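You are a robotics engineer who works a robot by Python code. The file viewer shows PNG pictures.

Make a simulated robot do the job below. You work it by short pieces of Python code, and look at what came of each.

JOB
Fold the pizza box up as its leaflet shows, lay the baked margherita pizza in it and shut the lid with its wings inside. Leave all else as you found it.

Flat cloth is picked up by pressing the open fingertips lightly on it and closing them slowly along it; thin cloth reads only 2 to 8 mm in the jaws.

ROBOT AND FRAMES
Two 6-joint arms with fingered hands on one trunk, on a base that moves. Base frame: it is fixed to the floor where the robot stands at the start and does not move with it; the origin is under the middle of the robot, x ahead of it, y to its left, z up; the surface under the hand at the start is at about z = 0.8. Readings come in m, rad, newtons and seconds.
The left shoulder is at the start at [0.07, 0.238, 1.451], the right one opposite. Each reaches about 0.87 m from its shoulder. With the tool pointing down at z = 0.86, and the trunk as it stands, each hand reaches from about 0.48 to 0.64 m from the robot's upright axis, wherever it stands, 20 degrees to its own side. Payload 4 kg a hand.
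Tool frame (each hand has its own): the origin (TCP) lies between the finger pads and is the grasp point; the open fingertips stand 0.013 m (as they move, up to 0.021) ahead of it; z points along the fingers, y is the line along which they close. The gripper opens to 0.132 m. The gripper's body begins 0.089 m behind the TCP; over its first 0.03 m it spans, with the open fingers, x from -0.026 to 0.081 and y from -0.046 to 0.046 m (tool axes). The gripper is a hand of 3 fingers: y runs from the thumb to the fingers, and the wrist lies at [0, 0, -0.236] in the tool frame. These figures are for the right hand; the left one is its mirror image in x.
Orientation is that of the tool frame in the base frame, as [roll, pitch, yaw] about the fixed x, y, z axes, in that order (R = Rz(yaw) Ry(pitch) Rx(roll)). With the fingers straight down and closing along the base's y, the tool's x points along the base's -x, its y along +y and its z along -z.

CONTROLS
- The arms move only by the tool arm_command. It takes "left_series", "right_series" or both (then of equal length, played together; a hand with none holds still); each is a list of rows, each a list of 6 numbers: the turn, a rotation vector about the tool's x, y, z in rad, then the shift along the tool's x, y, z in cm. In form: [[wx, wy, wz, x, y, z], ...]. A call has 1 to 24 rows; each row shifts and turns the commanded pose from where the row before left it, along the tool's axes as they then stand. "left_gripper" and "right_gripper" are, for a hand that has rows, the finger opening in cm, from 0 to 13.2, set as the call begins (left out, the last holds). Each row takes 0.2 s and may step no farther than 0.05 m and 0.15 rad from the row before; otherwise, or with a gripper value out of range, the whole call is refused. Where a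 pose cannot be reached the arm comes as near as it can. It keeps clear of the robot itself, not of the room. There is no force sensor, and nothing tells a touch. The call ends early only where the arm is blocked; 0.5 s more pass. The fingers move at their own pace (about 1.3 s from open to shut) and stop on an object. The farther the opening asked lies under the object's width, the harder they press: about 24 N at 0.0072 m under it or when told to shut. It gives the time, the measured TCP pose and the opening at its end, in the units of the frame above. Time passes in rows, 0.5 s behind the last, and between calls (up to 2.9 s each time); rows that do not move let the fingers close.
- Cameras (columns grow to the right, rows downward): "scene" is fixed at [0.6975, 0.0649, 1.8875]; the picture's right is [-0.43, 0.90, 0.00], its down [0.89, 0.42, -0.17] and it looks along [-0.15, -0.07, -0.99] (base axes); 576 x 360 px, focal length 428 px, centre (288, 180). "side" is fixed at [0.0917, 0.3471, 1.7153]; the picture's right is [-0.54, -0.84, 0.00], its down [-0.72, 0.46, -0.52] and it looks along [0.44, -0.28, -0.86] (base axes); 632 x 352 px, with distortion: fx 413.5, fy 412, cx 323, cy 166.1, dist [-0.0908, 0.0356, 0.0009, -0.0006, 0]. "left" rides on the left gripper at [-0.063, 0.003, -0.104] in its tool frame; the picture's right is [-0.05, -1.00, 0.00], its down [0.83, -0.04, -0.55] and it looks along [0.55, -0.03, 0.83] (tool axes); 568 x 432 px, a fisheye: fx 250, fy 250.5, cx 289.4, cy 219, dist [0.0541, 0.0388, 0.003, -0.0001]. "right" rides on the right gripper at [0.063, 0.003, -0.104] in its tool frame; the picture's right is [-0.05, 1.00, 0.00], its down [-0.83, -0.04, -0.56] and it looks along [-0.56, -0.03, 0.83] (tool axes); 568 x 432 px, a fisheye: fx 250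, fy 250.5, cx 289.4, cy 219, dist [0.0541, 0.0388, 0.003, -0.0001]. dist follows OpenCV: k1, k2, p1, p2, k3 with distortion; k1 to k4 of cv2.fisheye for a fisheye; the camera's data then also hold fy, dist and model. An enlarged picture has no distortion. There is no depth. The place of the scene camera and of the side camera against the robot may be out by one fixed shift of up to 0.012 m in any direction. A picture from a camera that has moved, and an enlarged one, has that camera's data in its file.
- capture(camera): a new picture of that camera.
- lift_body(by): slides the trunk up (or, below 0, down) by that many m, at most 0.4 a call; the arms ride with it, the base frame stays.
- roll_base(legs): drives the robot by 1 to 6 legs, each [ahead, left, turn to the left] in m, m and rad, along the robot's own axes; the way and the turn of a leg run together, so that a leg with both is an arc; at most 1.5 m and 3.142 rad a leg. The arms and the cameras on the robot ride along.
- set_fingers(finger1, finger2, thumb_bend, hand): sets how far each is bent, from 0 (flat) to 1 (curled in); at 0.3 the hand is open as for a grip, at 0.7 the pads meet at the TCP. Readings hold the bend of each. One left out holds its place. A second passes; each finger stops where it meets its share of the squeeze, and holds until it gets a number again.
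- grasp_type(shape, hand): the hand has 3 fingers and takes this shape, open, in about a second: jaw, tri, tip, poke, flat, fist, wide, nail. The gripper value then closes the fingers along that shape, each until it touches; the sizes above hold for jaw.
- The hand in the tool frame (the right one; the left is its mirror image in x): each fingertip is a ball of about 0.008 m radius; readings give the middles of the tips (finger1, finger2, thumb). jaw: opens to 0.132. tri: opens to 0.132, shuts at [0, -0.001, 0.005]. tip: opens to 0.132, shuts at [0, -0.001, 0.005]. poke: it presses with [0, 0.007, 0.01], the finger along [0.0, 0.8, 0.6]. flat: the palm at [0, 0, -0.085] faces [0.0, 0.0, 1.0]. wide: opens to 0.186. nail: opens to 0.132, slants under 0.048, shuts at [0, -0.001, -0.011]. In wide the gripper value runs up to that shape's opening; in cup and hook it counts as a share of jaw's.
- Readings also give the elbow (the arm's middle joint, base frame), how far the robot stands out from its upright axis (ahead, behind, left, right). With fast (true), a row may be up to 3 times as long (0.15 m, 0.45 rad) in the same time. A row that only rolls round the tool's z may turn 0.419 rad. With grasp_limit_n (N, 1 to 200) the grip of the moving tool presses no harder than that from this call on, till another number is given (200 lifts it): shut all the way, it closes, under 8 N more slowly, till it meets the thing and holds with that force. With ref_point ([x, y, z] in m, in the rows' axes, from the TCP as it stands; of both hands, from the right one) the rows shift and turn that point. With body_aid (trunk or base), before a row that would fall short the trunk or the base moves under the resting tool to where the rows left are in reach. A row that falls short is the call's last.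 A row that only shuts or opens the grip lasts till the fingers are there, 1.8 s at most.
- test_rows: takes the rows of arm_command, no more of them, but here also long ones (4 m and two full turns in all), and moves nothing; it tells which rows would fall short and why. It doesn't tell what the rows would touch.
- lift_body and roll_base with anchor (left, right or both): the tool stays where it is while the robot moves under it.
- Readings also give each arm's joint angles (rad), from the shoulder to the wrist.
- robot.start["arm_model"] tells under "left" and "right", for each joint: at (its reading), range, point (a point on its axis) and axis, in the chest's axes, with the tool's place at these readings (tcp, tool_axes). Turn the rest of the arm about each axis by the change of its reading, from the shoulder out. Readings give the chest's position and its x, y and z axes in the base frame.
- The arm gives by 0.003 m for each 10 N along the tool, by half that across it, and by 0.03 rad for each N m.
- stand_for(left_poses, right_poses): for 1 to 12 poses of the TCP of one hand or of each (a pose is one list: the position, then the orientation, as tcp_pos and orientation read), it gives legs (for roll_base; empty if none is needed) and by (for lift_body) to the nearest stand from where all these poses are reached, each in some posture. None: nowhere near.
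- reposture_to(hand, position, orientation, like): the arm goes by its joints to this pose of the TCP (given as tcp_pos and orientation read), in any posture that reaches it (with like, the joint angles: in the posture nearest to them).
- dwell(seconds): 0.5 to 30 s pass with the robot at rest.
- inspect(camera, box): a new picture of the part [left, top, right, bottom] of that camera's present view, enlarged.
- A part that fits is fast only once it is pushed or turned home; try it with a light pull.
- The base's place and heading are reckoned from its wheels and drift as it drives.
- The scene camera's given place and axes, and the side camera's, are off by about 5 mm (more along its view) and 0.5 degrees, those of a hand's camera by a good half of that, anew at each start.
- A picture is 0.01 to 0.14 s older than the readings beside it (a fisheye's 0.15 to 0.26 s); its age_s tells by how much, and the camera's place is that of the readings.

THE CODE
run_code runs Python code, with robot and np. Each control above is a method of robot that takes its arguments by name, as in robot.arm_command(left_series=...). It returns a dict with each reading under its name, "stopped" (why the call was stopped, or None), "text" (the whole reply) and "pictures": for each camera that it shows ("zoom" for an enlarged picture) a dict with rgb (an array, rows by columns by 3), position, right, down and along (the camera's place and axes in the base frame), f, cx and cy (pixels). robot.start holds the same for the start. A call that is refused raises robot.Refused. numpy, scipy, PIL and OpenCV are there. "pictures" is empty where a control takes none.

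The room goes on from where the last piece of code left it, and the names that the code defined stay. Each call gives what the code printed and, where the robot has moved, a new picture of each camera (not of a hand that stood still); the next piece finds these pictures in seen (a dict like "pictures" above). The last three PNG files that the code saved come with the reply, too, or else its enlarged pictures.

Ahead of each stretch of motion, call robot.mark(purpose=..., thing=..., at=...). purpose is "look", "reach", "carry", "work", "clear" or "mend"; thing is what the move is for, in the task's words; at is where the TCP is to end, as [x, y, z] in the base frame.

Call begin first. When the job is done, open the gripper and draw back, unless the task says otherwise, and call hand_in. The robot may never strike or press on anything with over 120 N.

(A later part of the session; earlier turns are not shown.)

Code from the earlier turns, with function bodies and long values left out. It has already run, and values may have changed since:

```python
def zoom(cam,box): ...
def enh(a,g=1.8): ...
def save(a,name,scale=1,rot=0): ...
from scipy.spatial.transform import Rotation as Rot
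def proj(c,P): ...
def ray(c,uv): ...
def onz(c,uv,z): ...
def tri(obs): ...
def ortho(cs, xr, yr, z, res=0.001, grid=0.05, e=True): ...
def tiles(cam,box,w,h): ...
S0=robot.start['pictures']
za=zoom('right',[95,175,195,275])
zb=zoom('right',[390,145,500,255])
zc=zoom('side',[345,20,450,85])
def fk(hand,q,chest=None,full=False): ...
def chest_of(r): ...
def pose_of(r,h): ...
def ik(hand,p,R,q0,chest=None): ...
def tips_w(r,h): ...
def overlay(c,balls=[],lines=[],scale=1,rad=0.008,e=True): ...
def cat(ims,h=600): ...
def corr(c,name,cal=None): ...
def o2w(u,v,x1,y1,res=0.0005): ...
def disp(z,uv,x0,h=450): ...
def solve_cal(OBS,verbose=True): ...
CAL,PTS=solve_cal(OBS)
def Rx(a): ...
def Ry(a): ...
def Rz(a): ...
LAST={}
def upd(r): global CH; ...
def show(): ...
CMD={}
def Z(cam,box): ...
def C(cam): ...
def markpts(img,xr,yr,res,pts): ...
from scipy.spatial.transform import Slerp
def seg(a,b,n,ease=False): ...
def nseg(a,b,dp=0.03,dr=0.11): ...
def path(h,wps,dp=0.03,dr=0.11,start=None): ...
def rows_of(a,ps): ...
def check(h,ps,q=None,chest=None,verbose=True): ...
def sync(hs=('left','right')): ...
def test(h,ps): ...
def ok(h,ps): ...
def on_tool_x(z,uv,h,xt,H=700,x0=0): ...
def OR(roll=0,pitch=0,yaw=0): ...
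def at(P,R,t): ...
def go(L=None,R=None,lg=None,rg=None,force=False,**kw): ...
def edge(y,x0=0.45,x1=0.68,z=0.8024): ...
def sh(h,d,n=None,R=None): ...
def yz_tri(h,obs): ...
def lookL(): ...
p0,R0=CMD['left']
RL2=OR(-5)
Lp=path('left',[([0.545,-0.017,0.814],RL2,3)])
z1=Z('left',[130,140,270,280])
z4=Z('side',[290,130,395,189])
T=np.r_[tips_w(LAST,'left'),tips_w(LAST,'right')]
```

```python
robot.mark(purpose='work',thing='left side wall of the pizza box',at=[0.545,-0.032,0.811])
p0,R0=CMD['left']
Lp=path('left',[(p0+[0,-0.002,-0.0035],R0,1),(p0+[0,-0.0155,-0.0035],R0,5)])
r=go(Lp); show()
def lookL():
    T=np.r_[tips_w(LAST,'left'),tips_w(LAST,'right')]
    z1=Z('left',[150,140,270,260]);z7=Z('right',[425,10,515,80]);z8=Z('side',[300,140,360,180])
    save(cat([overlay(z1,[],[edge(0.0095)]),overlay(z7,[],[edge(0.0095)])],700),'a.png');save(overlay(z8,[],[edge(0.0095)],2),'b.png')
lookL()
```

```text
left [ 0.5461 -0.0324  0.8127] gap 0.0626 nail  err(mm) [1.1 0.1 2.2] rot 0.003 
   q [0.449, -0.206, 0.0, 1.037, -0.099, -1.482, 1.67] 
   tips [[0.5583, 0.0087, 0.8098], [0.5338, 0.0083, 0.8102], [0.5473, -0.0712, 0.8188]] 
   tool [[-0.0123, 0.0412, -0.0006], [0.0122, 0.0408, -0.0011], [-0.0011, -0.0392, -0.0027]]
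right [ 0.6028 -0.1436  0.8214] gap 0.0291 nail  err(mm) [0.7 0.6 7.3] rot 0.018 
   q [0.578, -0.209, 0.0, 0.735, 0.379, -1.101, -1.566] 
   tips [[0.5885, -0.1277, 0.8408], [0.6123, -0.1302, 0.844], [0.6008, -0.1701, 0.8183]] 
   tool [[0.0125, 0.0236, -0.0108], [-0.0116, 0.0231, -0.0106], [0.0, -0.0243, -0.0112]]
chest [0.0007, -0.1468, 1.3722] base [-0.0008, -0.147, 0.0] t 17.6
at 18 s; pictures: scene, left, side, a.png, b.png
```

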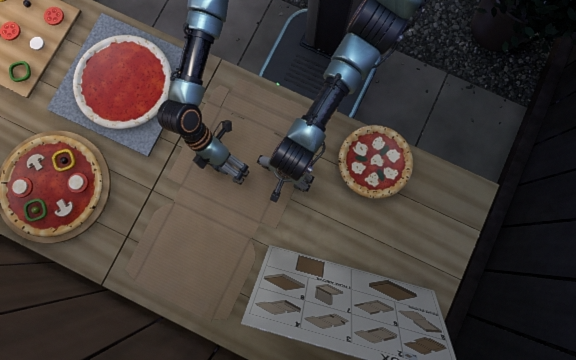

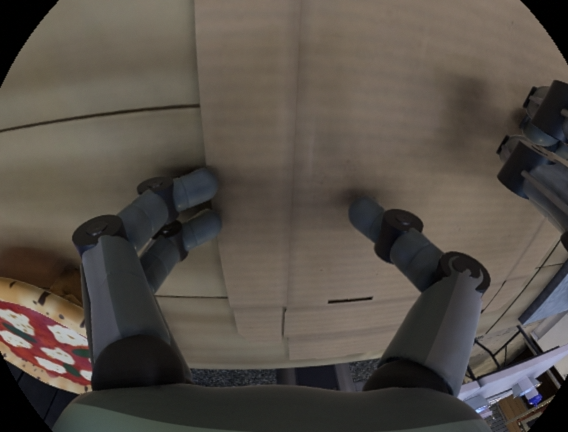

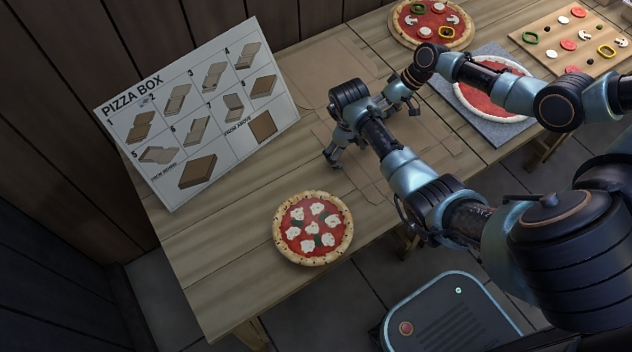

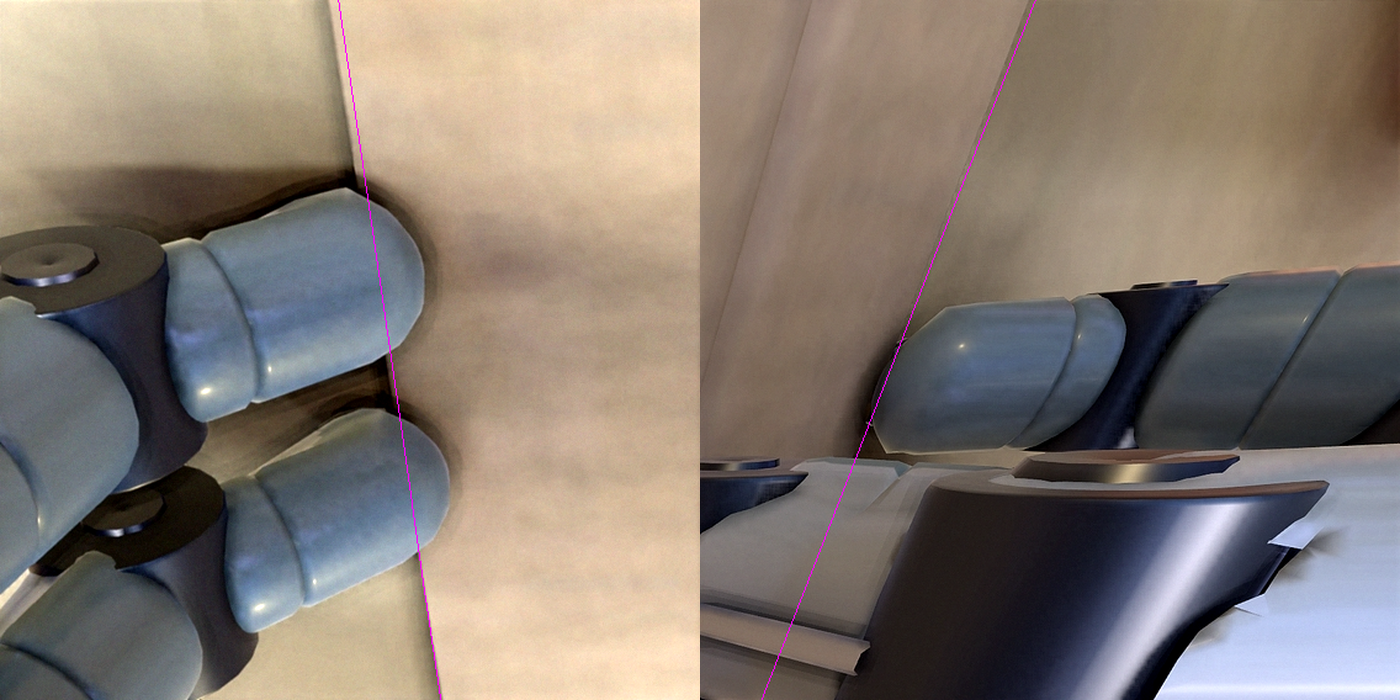

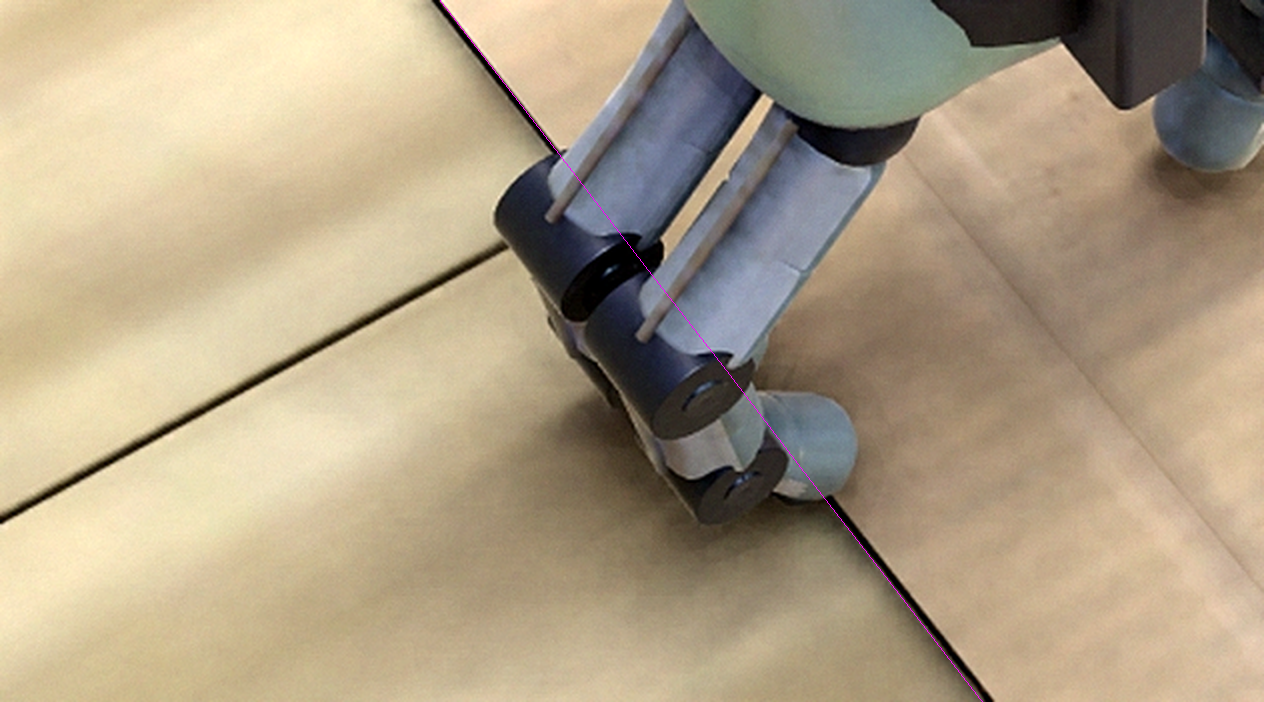

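```python
p0,R0=CMD['left']
Lp=path('left',[(p0+[0,-0.003,0.0005],R0,1),(p0+[0,-0.0045,0.008],R0,3)])
r=go(Lp); show(); lookL()
```

```text
left [ 0.5461 -0.0323  0.8126] gap 0.0626 nail  err(mm) [ 1.1  4.7 -5.9] rot 0.005 
   q [0.45, -0.208, 0.0, 1.035, -0.103, -1.484, 1.672] 
   tips [[0.5583, 0.0088, 0.8097], [0.5338, 0.0084, 0.8102], [0.5473, -0.0711, 0.8186]] 
   tool [[-0.0123, 0.0412, -0.0006], [0.0122, 0.0408, -0.0011], [-0.0011, -0.0392, -0.0027]]
right [ 0.603  -0.1437  0.8214] gap 0.0293 nail  err(mm) [0.9 0.5 7.3] rot 0.020 
   q [0.578, -0.208, 0.0, 0.737, 0.377, -1.103, -1.564] 
   tips [[0.5887, -0.1278, 0.8407], [0.6125, -0.1303, 0.844], [0.6019, -0.1702, 0.8177]] 
   tool [[0.0125, 0.0236, -0.0108], [-0.0116, 0.0231, -0.0106], [-0.0007, -0.0246, -0.0105]]
chest [0.0003, -0.1435, 1.3716] base [-0.0008, -0.147, 0.0] t 18.9
at 19 s; pictures: scene, side, a.png, b.png
```

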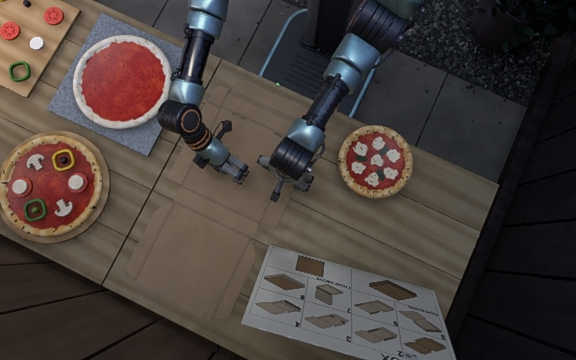

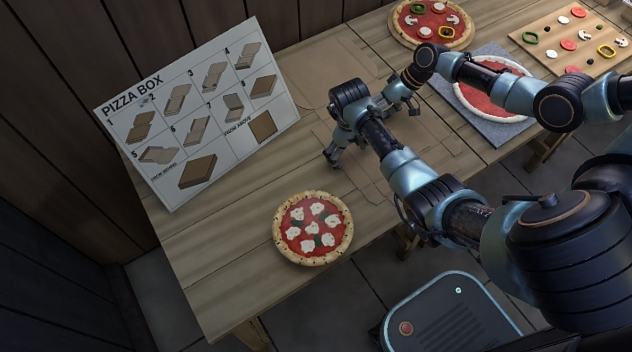

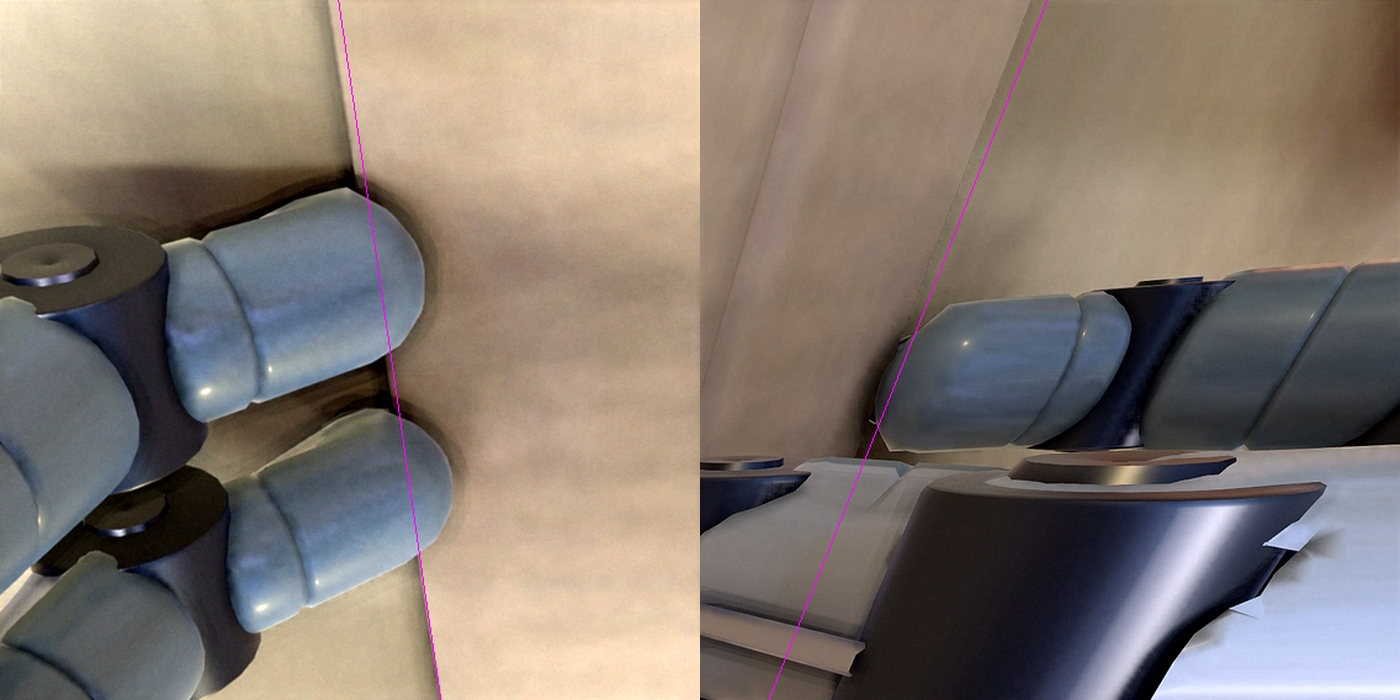

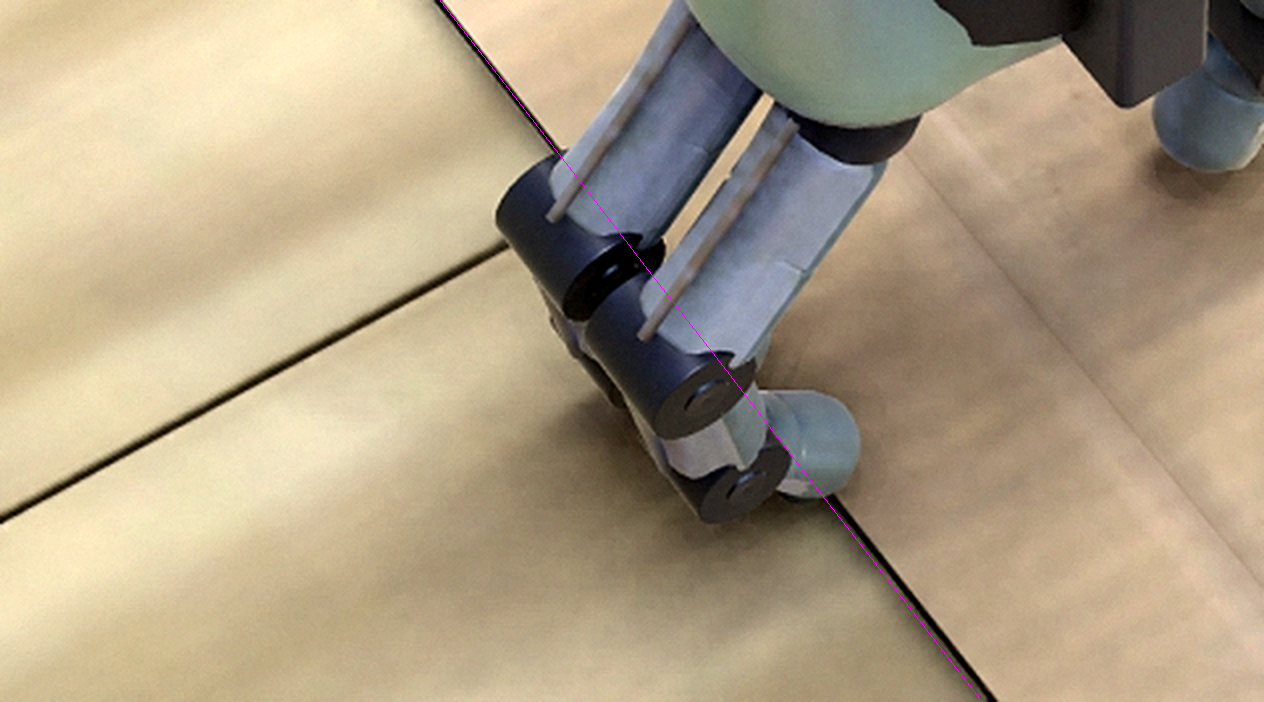

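```python
print(r['text'])
p0,R0=CMD['left']
for d in ([0,0,0],[0,-0.005,0],[0,-0.01,0],[0,-0.02,0],[0,-0.03,0],[0,0,0.02]):
    t=test('left',[(p0+d,R0)]); print(d,t['text'][:230])
```

```text
clock: 18.9
left_tcp_pos: [0.5461, -0.0323, 0.8126]
left_orientation: [-3.057, 0.002, -3.138]
left_finger_gap: 0.0626
left_shape: nail
left_bend: [0.51, 0.51, 0.42]
left_fingertips: [[-0.0123, 0.0412, -0.0006], [0.0122, 0.0408, -0.0011], [-0.0011, -0.0392, -0.0027]]
left_joint angles: [0.45, -0.208, 0.0, 1.035, -0.103, -1.484, 1.672]
left_elbow: [0.2312, 0.0277, 1.102]
right_tcp_pos: [0.603, -0.1437, 0.8214]
right_orientation: [2.595, 0.154, 3.05]
right_finger_gap: 0.0293
right_shape: nail
right_bend: [0.66, 0.66, 0.5]
right_fingertips: [[0.0125, 0.0236, -0.0108], [-0.0116, 0.0231, -0.0106], [-0.0007, -0.0246, -0.0105]]
right_joint angles: [0.578, -0.208, 0.0, 0.737, 0.377, -1.103, -1.564]
right_elbow: [0.2647, -0.318, 1.1251]
left joints allow a turn about the tool's z of: [4.538, -1.222]
trunk travel left (down, up): [-0.817, 0.123]
robot x, y, heading: [-0.0008, -0.147, 0.0]
stands out: [0.632, 0.235, 0.304, 0.301]
chest position: [0.0003, -0.1435, 1.3716]
chest axes: [[1.0, 0.0003, -0.0008], [-0.0003, 1.0, -0.001], [0.0008, 0.001, 1.0]]
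[0, 0, 0] every row is in reach
left fingertips at the last pose, as now bent (base frame): [[0.556, 0.005, 0.809], [0.532, 0.005, 0.809], [0.544, -0.075, 0.819]]
[0, -0.005, 0] every row is in reach
left fingertips at the last pose, as now bent (base frame): [[0.556, 0.0, 0.809], [0.532, 0.0, 0.809], [0.544, -0.08, 0.819]]
[0, -0.01, 0] left hand would fall short: row 1 (row 1: the arm would meet the robot's body; short by 0.007 m and 0.0 rad; the last pose is in reach with the trunk moved by 0.05 m; with body_aid the robot looks for a place from which the rows a
[0, -0.02, 0] left hand would fall short: row 1 (row 1: the arm would meet the robot's body; short by 0.017 m and 0.0 rad; the last pose is in reach with the trunk moved by 0.05 m; with body_aid the robot looks for a place from which the rows a
[0, -0.03, 0] left hand would fall short: row 1 (row 1: the arm would meet the robot's body; short by 0.027 m and 0.0 rad; the last pose is in reach with the trunk moved by 0.05 m; with body_aid the robot looks for a place from which the rows a
[0, 0, 0.02] left hand would fall short: row 1 (row 1: the arm would meet the robot's body; short by 0.014 m and 0.0 rad; the last pose is in reach with the trunk moved by 0.05 m; with body_aid the robot looks for a place from which the rows a
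at 19 s; pictures: scene, side
```

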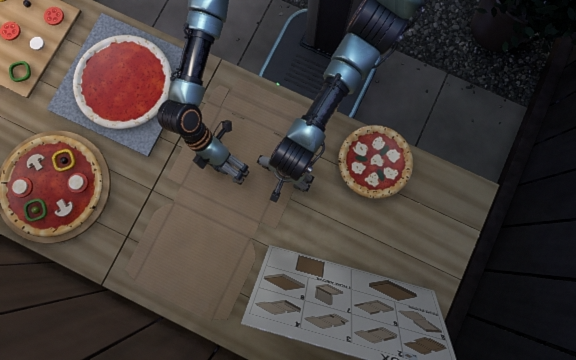

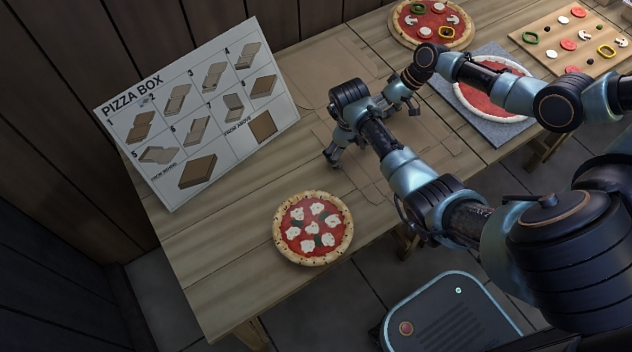

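```python
def get_cmd(h,fix=True):
    R=CMD[h][1]; est=[]
    for k in range(5):
        d=np.full(3,(k-2)*0.0002)
        t=robot.test_rows(**{h+'_series':[[0,0,0]+[float(x) for x in 100*R.T@d]]})
        key=[k for k in t if 'fingertips at the last pose' in k][0]
        est.append((np.array(t[key])-np.array(LAST[h+'_fingertips'])@R.T).mean(0)-d)
    p=np.mean(est,0); print(h,'robot cmd - mine (mm)',np.round((p-CMD[h][0])*1000,1))
    if fix: CMD[h]=(p,R)
get_cmd('right',False); get_cmd('left')
NL=np.array([0,0.041,0.009])
p0,R0=CMD['left']; n0=p0+R0@NL; print(n0)
Lp=[at(n0+[0,-0.0004*i,0.0025*i],OR(-5-1.0*i),NL) for i in range(1,5)]
check('left',Lp)
r=go(Lp); show(); lookL()
```

```text
right robot cmd - mine (mm) [-1.4  0.6  0.4]
left robot cmd - mine (mm) [-1.6  1.2 -6.3]
[0.5434 0.0043 0.7997]
left n 4 margin 0.20 err 0.0000 jump 0.02 bad [] q [ 0.45 -0.19  0.    1.06 -0.01 -1.51  1.65]
left [ 0.543  -0.0374  0.8238] gap 0.0611 nail  err(mm) [-0.4 -1.  -1.2] rot 0.004 
   q [0.436, -0.185, 0.0, 1.094, -0.007, -1.524, 1.651] 
   tips [[0.5547, 0.0017, 0.8197], [0.5312, -0.0, 0.8187], [0.5441, -0.0757, 0.8327]] 
   tool [[-0.0118, 0.0392, -0.0022], [0.0118, 0.0377, -0.001], [-0.0011, -0.0392, -0.0027]]
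right [ 0.6035 -0.1467  0.8198] gap 0.0294 nail  err(mm) [ 1.4 -2.5  5.7] rot 0.022 
   q [0.578, -0.208, 0.0, 0.738, 0.375, -1.105, -1.564] 
   tips [[0.5893, -0.1307, 0.8391], [0.613, -0.1332, 0.8423], [0.6016, -0.1738, 0.818]] 
   tool [[0.0125, 0.0236, -0.0108], [-0.0116, 0.0231, -0.0106], [-0.0003, -0.0242, -0.0124]]
chest [0.0005, -0.1461, 1.3709] base [-0.0008, -0.1471, 0.0] t 20.9
at 21 s; pictures: scene, left, side, a.png, b.png
```

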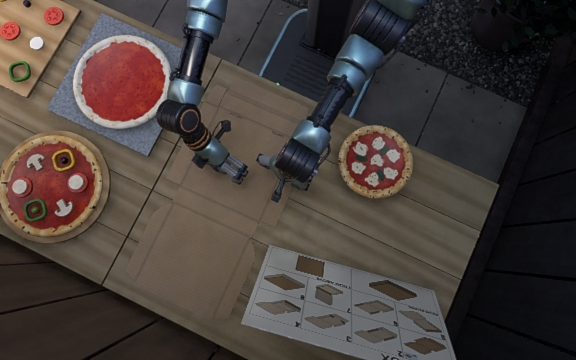

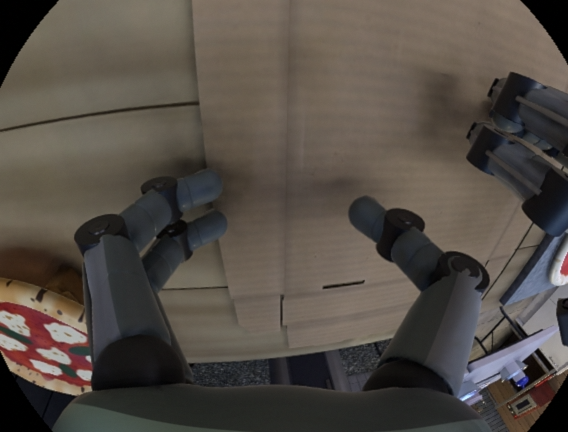

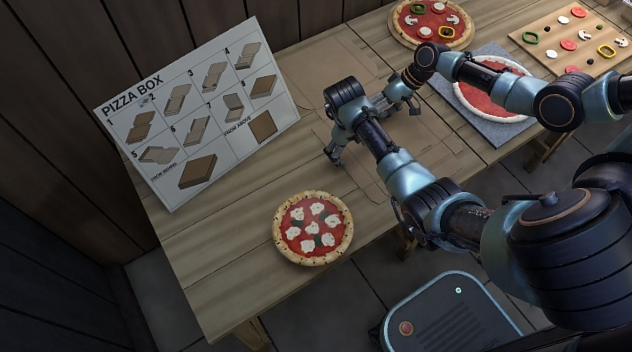

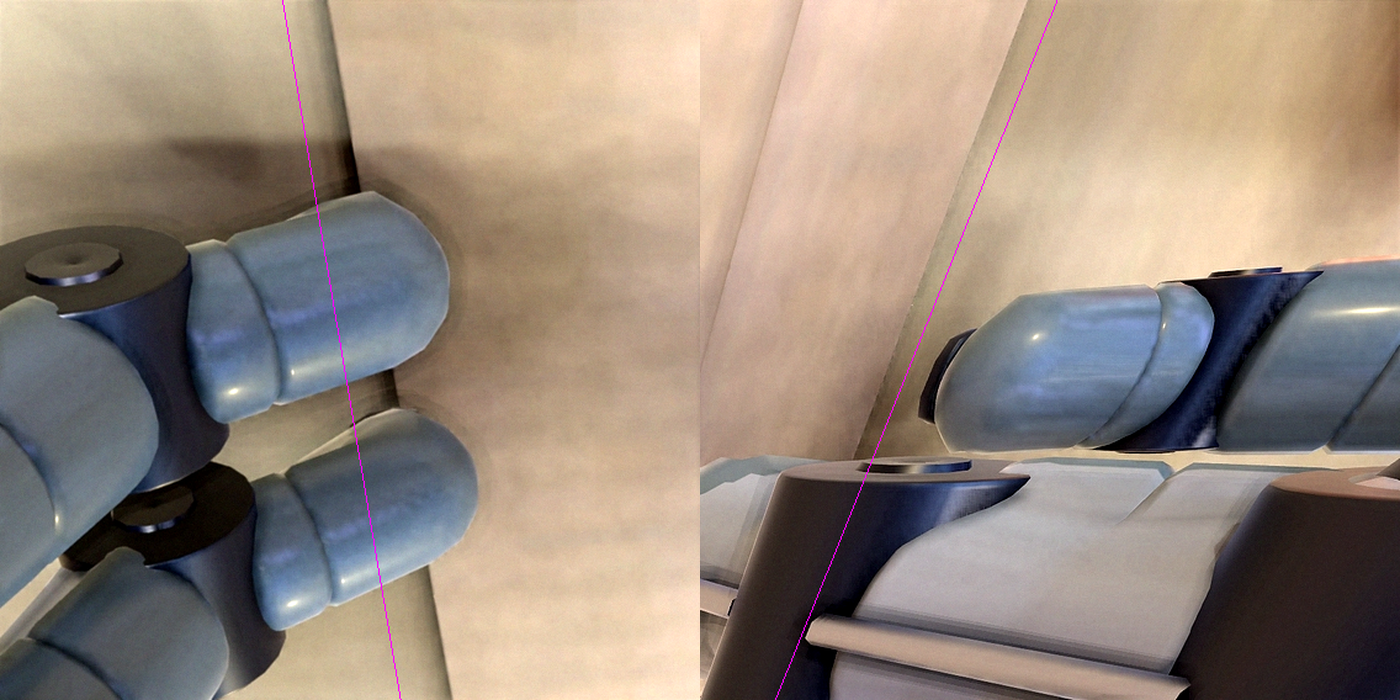

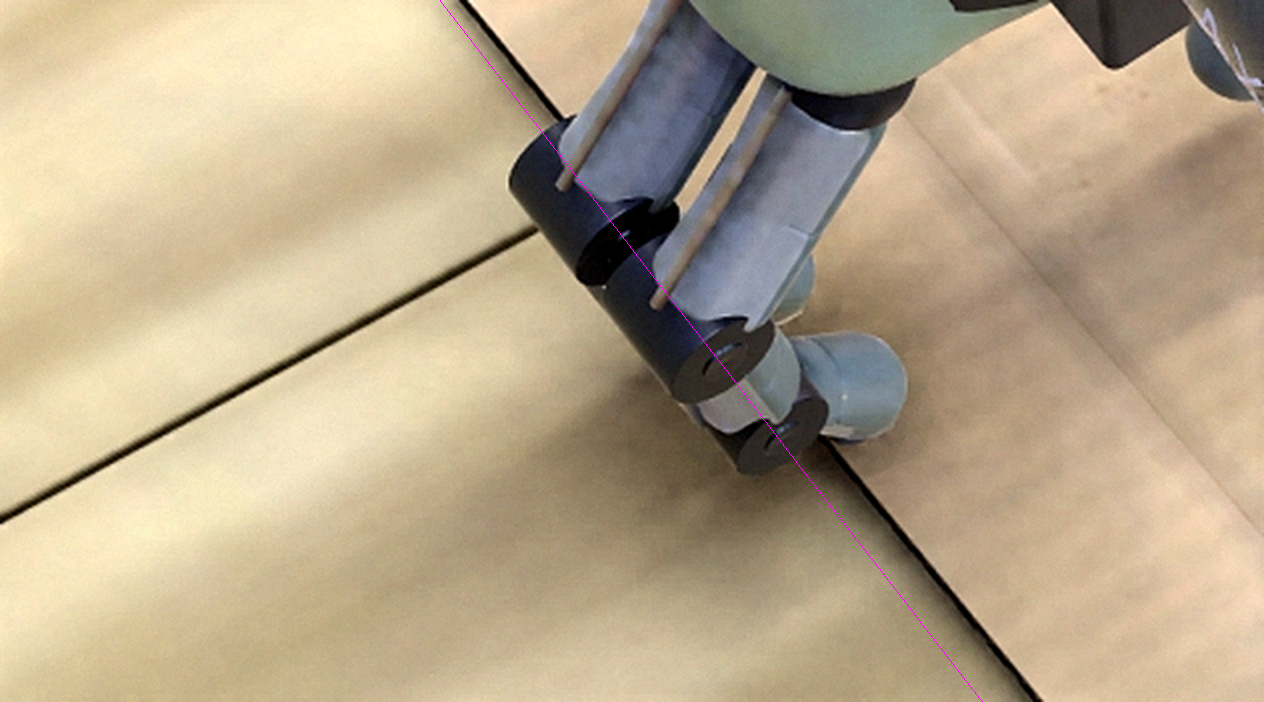

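```python
a=ortho([corr(S0['left'],'left')],(-1.2,0.4),(-1.0,0.8),0.0,res=0.002,grid=0.2)
b=ortho([corr(S0['scene'],'scene')],(-1.2,0.4),(-1.0,0.8),0.0,res=0.002,grid=0.2)
save(np.concatenate([a,b],1),'a.png')
cs=C('scene'); Ts=[corr(z,'scene') for z in tiles('scene',[120,60,340,330],144,90)]
xr,yr=(0.30,0.98),(-0.34,0.06)
save(markpts(ortho([cs]+Ts,xr,yr,0.8024,res=0.0006),xr,yr,0.0006,PTS),'b.png')
```

```text
at 21 s; pictures: a.png, b.png
```

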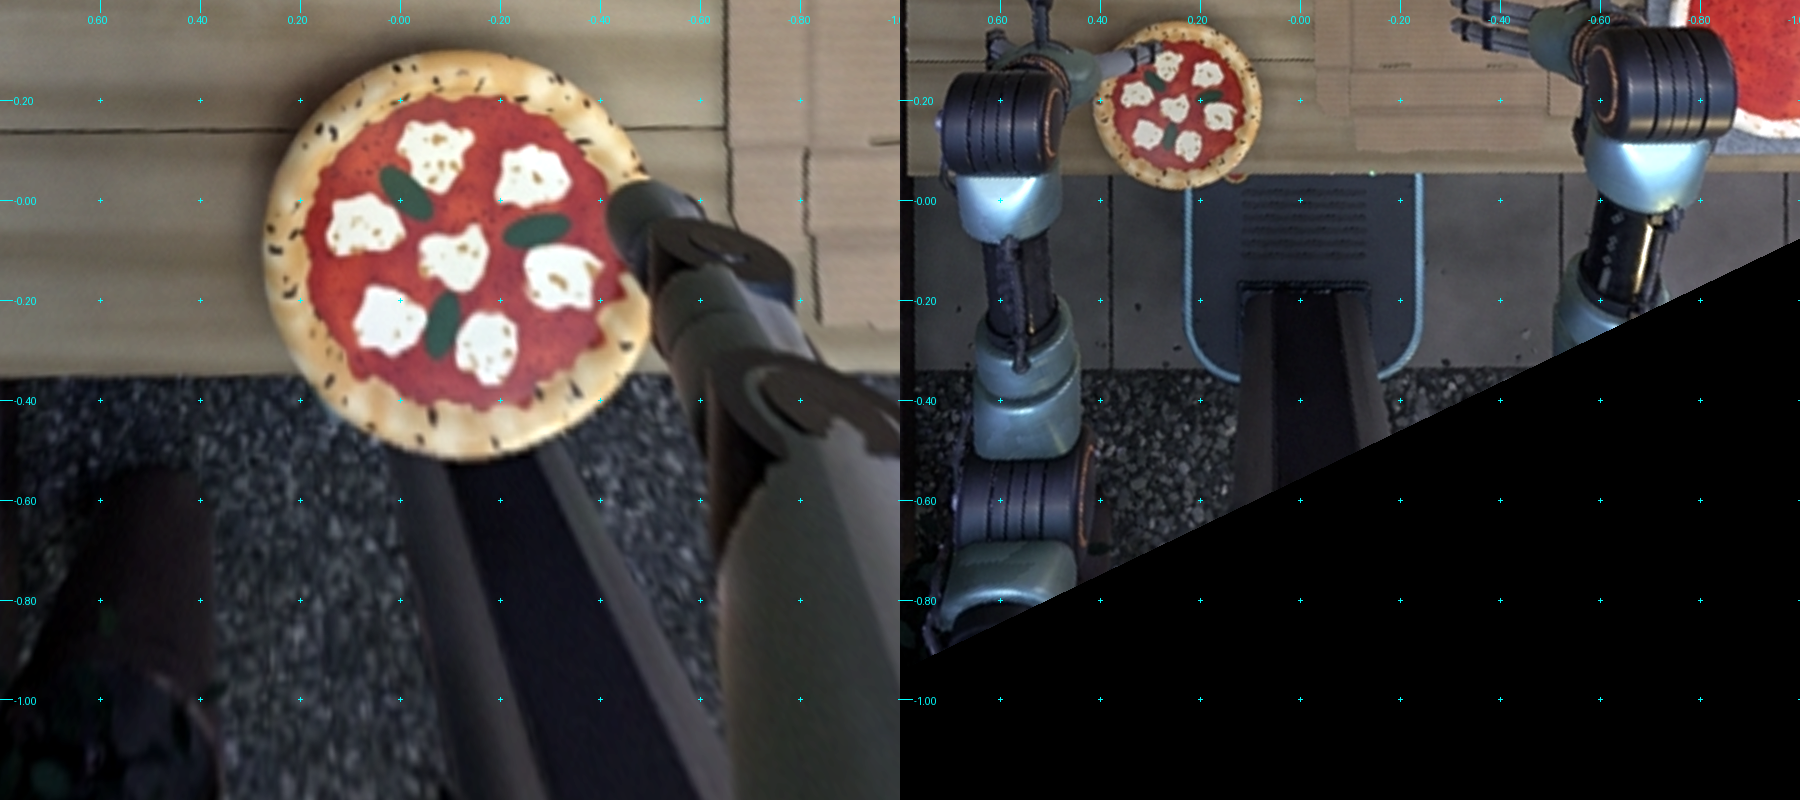

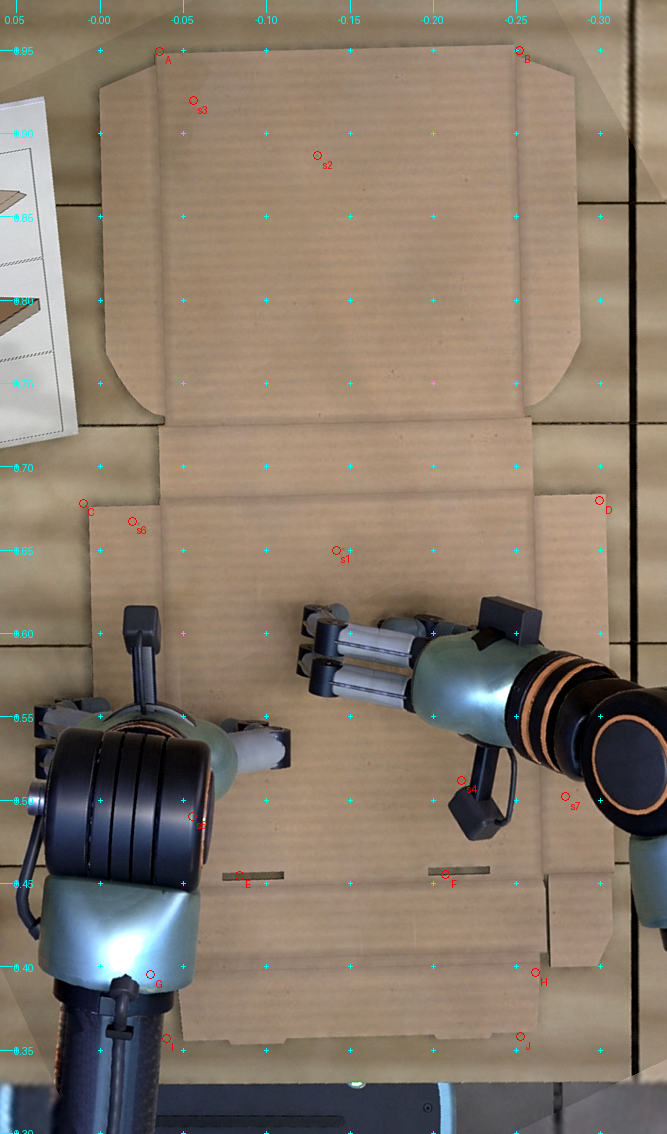

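```python
robot.mark(purpose='carry',thing='pizza box blank, to the table edge',at=[0.448,-0.147,0.82])
b0=np.array(LAST['robot x, y, heading'])
r=upd(robot.roll_base(legs=[[-0.155,0,0]])); 
db=np.array(LAST['robot x, y, heading'])-b0; print(db)
for h in CMD: CMD[h]=(CMD[h][0]+[db[0],db[1],0],CMD[h][1])
get_cmd('left');get_cmd('right'); show()
def scene_ortho(xr=(0.17,0.85),yr=(-0.36,0.08),z=0.8024,res=0.0006,cam='scene'):
    c=C(cam); P=np.array([[x,y,z] for x in xr for y in yr]); uv=proj(c,P); H,W=c['rgb'].shape[:2]
    l,t=np.maximum(uv.min(0),0);r_,b=np.minimum(uv.max(0),[W,H])
    w,h=W//4,H//4
    T=[corr(z_,cam) for z_ in tiles(cam,[int(min(l,W-w)),int(min(t,H-h)),int(max(r_,min(l,W-w)+w)),int(max(b,min(t,H-h)+h))],w,h)]
    return ortho([c]+T,xr,yr,z,res=res)
save(scene_ortho(),'a.png')
```

```text
[-0.1594 -0.0022 -0.002 ]
left robot cmd - mine (mm) [2.6 1.4 0.2]
right robot cmd - mine (mm) [3.2 2.6 6.1]
left [ 0.387  -0.0368  0.8235] gap 0.0611 nail  err(mm) [ 0.4  0.4 -1.7] rot 0.004 
   q [0.438, -0.183, 0.0, 1.094, -0.007, -1.524, 1.651] 
   tips [[0.3988, 0.0022, 0.8194], [0.3752, 0.0006, 0.8184], [0.3881, -0.0751, 0.8324]] 
   tool [[-0.0118, 0.0392, -0.0022], [0.0118, 0.0377, -0.001], [-0.0011, -0.0392, -0.0027]]
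right [ 0.446  -0.1439  0.8204] gap 0.0287 nail  err(mm) [ 0.  -0.1  0.2] rot 0.013 
   q [0.578, -0.209, 0.0, 0.735, 0.38, -1.101, -1.564] 
   tips [[0.4318, -0.1281, 0.8399], [0.4556, -0.1306, 0.843], [0.444, -0.1702, 0.817]] 
   tool [[0.0125, 0.0236, -0.0108], [-0.0116, 0.0231, -0.0106], [0.0, -0.0243, -0.0109]]
chest [-0.1572, -0.1464, 1.3703] base [-0.1602, -0.1493, -0.002] t 22.9
at 23 s; pictures: scene, right, left, side, a.png
```

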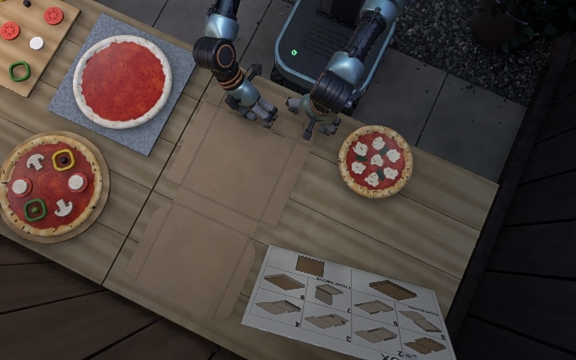

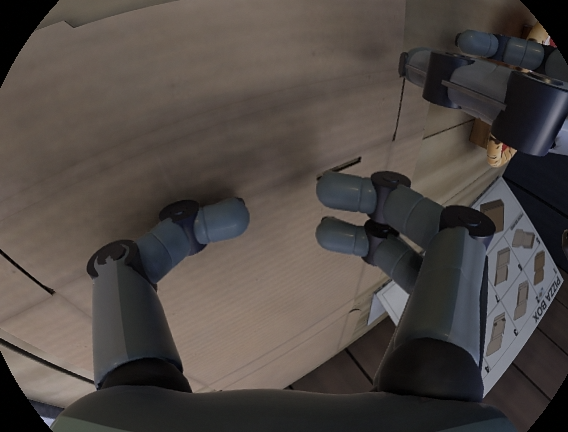

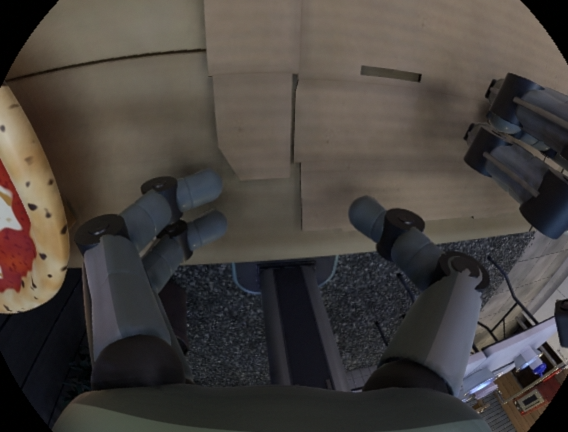

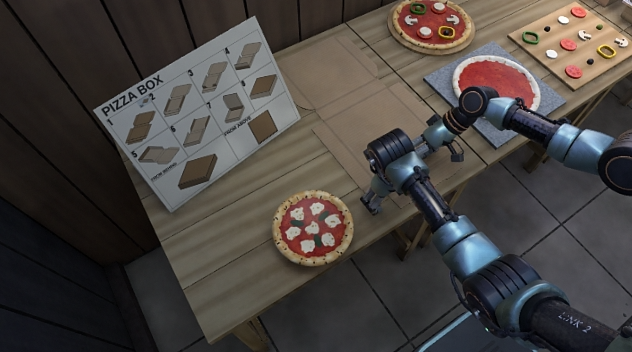

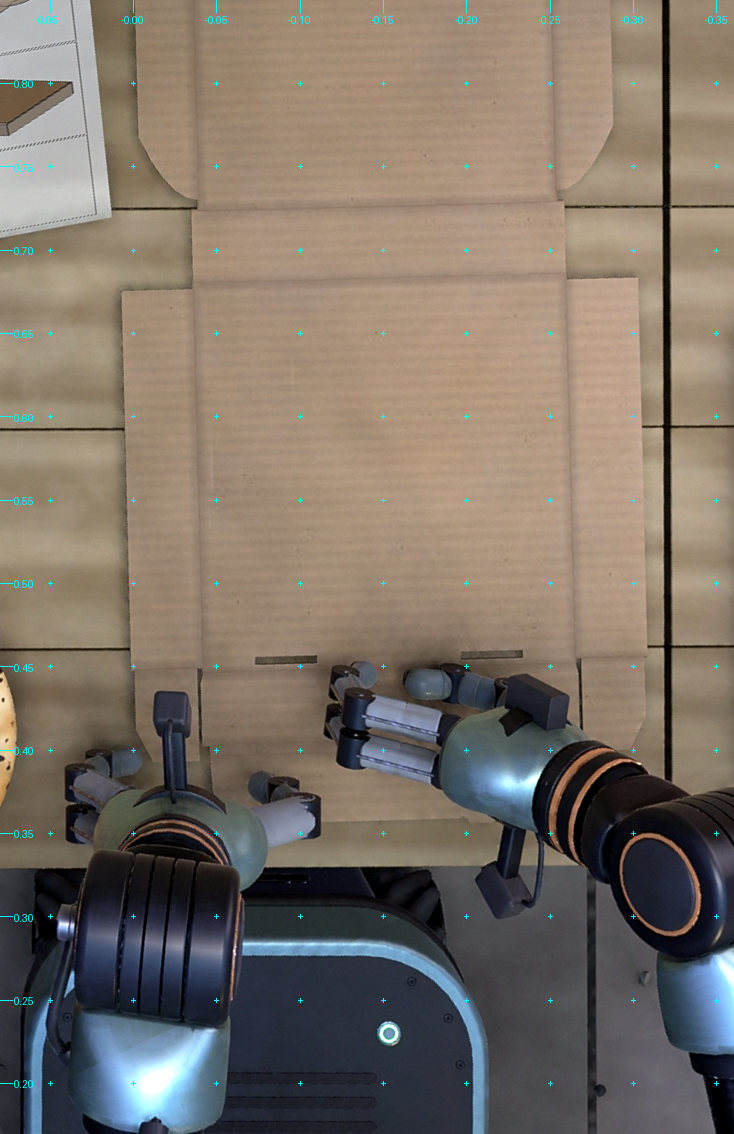

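```python
def yz_tri2(r,h,obs):
    p,R=pose_of(r,h); A=[];b=[]
    for c,uv in obs:
        d=(R.T@ray(c,uv))[1:];o=(R.T@(c['position']-p))[1:]; n=np.array([-d[1],d[0]])/np.linalg.norm(d); A.append(n);b.append(n@o)
    return np.linalg.lstsq(np.array(A),np.array(b),rcond=None)[0]
sb=zb['rgb'].shape[0]/600; sc=zc['rgb'].shape[0]/450; sa=za['rgb'].shape[0]/600
zb_=corr(zb,'right');zc_=corr(zc,'side');za_=corr(za,'right')
print('f1 DIP',yz_tri2(robot.start,'right',[(zb_,((872-600)*sb,205*sb)),(zc_,(355*sc,350*sc))]))
print('f1 PIP',yz_tri2(robot.start,'right',[(zb_,((980-600)*sb,383*sb)),(zc_,(402*sc,262*sc))]))
print('th DIP',yz_tri2(robot.start,'right',[(za_,(232*sa,226*sa)),(zc_,(672*sc,168*sc))]))
print(robot.start['right_fingertips'])
# self-collision limit of the shoulder roll against shoulder pitch (right arm)
def qpose(h,q): 
    P,T=fk(h,q); U,_,V=np.linalg.svd(T); return (P,U@V)
for qp in (-0.3,0.0,0.2,0.3,0.4,0.5,0.6,0.7,0.8,0.9,1.0):
    lo,hi=0.0,-0.42
    el=max(0.3,1.5-qp)
    for i in range(7):
        m=(lo+hi)/2
        ps=[qpose('right',[0.55,0.0,0,0.9,0.3,-1.1,-1.56]),qpose('right',[qp,0.0,0,el,0.3,-1.1,-1.56]),qpose('right',[qp,m/2,0,el,0.3,-1.1,-1.56]),qpose('right',[qp,m,0,el,0.3,-1.1,-1.56])]
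        if ok('right',ps): lo=m
        else: hi=m
    print(qp,round(lo,3))
```

```text
f1 DIP [ 0.0696 -0.0172]
f1 PIP [ 0.0582 -0.0493]
th DIP [-0.1182  0.0356]
[[0.0122, 0.0733, 0.005], [-0.0119, 0.073, 0.0051], [0.0001, -0.0748, 0.0037]]
-0.3 -0.161
0.0 -0.167
0.2 -0.164
0.3 -0.161
0.4 -0.18
0.5 -0.213
0.6 -0.243
0.7 -0.269
0.8 -0.295
0.9 -0.315
1.0 -0.335
at 23 s; pictures: scene, side
```

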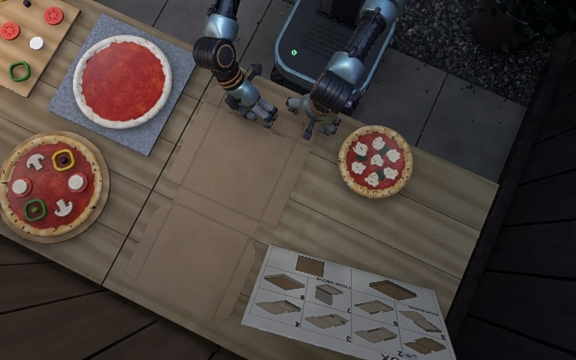

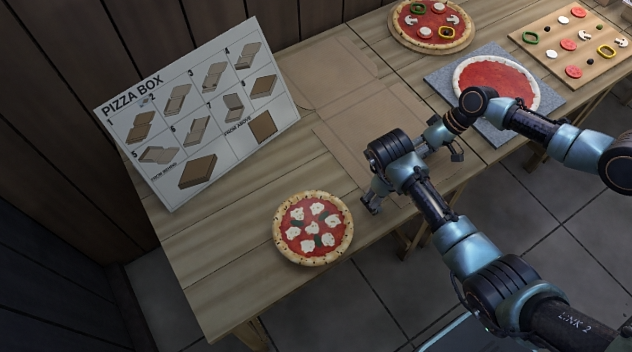

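```python
def roll_lim(qp): return 0.158+0.30*max(0,qp-0.34)
def check(h,ps,q=None,chest=None,verbose=True):
    q=np.array(LAST[h+'_joint angles'] if q is None else q); worst=9;we=0;jump=0;bad=[];sc=9;el=9
    for i,(p,R) in enumerate(ps):
        q2,e,m=ik(h,p,R,q,chest); jump=max(jump,np.abs(q2-q).max()); q=q2
        s=q[1]+roll_lim(q[0]); sc=min(sc,s); el=min(el,q[3])
        worst=min(worst,m);we=max(we,e)
        if e>1e-3 or s<0: bad.append(i)
    if verbose: print(h,'n',len(ps),'jmargin %.2f body %.3f elbow %.2f err %.4f jump %.2f'%(worst,sc,el,we,jump),'bad',bad,'q',np.round(q,2))
    return q,not bad
def spline(h,wps,n,start=None):
    # smooth path through waypoints, n rows, orientation by slerp
    from scipy.interpolate import PchipInterpolator
    a=start or CMD[h]; P=np.array([a[0]]+[np.array(w[0],float) for w in wps]); Rs=Rot.from_matrix([a[1]]+[w[1] for w in wps])
    d=[max(np.linalg.norm(P[i+1]-P[i])/0.04,(Rs[i].inv()*Rs[i+1]).magnitude()/0.14,1e-3) for i in range(len(P)-1)]
    t=np.r_[0,np.cumsum(d)]; 
    if n is None: n=int(np.ceil(t[-1]*1.08))
    s=np.linspace(0,t[-1],n+1)[1:]; s[-1]=t[-1]
    Pi=PchipInterpolator(t,P)(s); Ri=Slerp(t,Rs)(s).as_matrix()
    return list(zip(Pi,Ri))
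FO=np.array([0,0.0737,0.005])
RLd=OR(-13,-1,-90); RRd=OR(13,-1,-90)
FoL=FO+[0.012,0,0]; FoR=FO+[-0.012,0,0]
print(RLd@FoL,RRd@FoR)
Lw=[([0.40,-0.025,0.86],OR(-11,0,-20)),([0.435,-0.02,0.85],OR(-13,-1,-72)),at([0.515,-0.010,0.8175],RLd,FoL)]
Rw=[([0.445,-0.18,0.862],OR(29,7,-18)),([0.44,-0.265,0.852],OR(17,1,-72)),at([0.515,-0.292,0.8175],RRd,FoR)]
Lp=spline('left',Lw,14);Rp=spline('right',Rw,14)
check('left',Lp);check('right',Rp)
Lp2=path('left',[at([0.515,-0.010,0.8075],RLd,FoL)+(2,),at([0.366,-0.010,0.8075],RLd,FoL)+(10,)],start=Lp[-1])
Rp2=path('right',[at([0.515,-0.292,0.8075],RRd,FoR)+(2,),at([0.360,-0.292,0.8075],RRd,FoR)+(10,)],start=Rp[-1])
check('left',Lp+Lp2);check('right',Rp+Rp2)
print(np.abs(np.array(rows_of(CMD['right'],Rp))).max(0))
```

```text
[ 0.0736  0.0103 -0.0088] [ 0.0736 -0.0103 -0.0088]
left n 14 jmargin 0.23 body 0.023 elbow 0.61 err 0.0000 jump 0.12 bad [] q [ 0.73 -0.1   0.    0.61  0.16 -1.36  0.03]
right n 14 jmargin 0.21 body 0.036 elbow 0.61 err 0.0000 jump 0.14 bad [] q [ 0.73 -0.08  0.    0.61  0.17 -1.36  0.02]
left n 26 jmargin 0.23 body 0.005 elbow 0.53 err 0.0000 jump 0.18 bad [] q [ 0.13 -0.15  0.    1.49  0.08 -1.63  0.02]
right n 26 jmargin 0.21 body 0.021 elbow 0.53 err 0.0000 jump 0.19 bad [] q [ 0.11 -0.14  0.    1.51  0.09 -1.64  0.02]
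[0.0274 0.0224 0.1106 0.8239 0.9673 2.4114]
at 23 s; pictures: none, as the robot has not moved
```

```python
RLd=OR(-16,-1,-90); RRd=OR(16,-1,-90)
Lw=[([0.40,-0.02,0.86],OR(-12,0,-20)),([0.435,-0.017,0.85],OR(-16,-1,-72)),at([0.515,-0.010,0.8175],RLd,FoL)]
Rw=[([0.445,-0.18,0.862],OR(29,7,-18)),([0.44,-0.265,0.852],OR(19,1,-72)),at([0.515,-0.292,0.8175],RRd,FoR)]
Lp=spline('left',Lw,14);Rp=spline('right',Rw,14)
Lp+=path('left',[at([0.515,-0.010,0.8075],RLd,FoL)+(2,)],start=Lp[-1])
Rp+=path('right',[at([0.515,-0.292,0.8075],RRd,FoR)+(2,)],start=Rp[-1])
check('left',Lp);check('right',Rp)
robot.mark(purpose='reach',thing='pizza box blank',at=list(map(float,Rp[-1][0])))
r=go(Lp,Rp,lg=13.2,rg=13.2); show(); get_cmd('left',False);get_cmd('right',False)
```

```text
left n 16 jmargin 0.24 body 0.029 elbow 0.52 err 0.0000 jump 0.12 bad [] q [ 0.76 -0.07  0.    0.52  0.24 -1.3  -0.01]
right n 16 jmargin 0.21 body 0.036 elbow 0.52 err 0.0000 jump 0.14 bad [] q [ 0.76 -0.06  0.    0.52  0.24 -1.3  -0.03]
left [ 0.4437 -0.0197  0.8176] gap 0.1317 nail  err(mm) [2.3 0.1 0.8] rot 0.019 
   q [0.71, -0.073, 0.0, 0.623, 0.236, -1.328, -0.014] 
   tips [[0.5174, -0.0334, 0.8154], [0.5181, -0.0098, 0.809], [0.3695, -0.0211, 0.813]] 
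   tool [[-0.0121, 0.0738, 0.0059], [0.0124, 0.0743, 0.0055], [-0.0005, -0.0742, 0.0048]]
right [ 0.4409 -0.2823  0.8181] gap 0.1315 nail  err(mm) [-0.5 -0.1  1.3] rot 0.013 
   q [0.703, -0.066, 0.0, 0.642, 0.222, -1.353, -0.007] 
   tips [[0.5151, -0.2694, 0.8148], [0.5142, -0.292, 0.809], [0.3655, -0.2817, 0.8146]] 
   tool [[0.0117, 0.0743, 0.0055], [-0.0116, 0.0734, 0.0051], [-0.0005, -0.0753, 0.0047]]
chest [-0.1557, -0.1472, 1.3714] base [-0.1605, -0.1493, -0.002] t 26.9
left robot cmd - mine (mm) [-0.   0.5  0.8]
right robot cmd - mine (mm) [-0.5 -0.1  2.2]
at 27 s; pictures: scene, right, left, side
```

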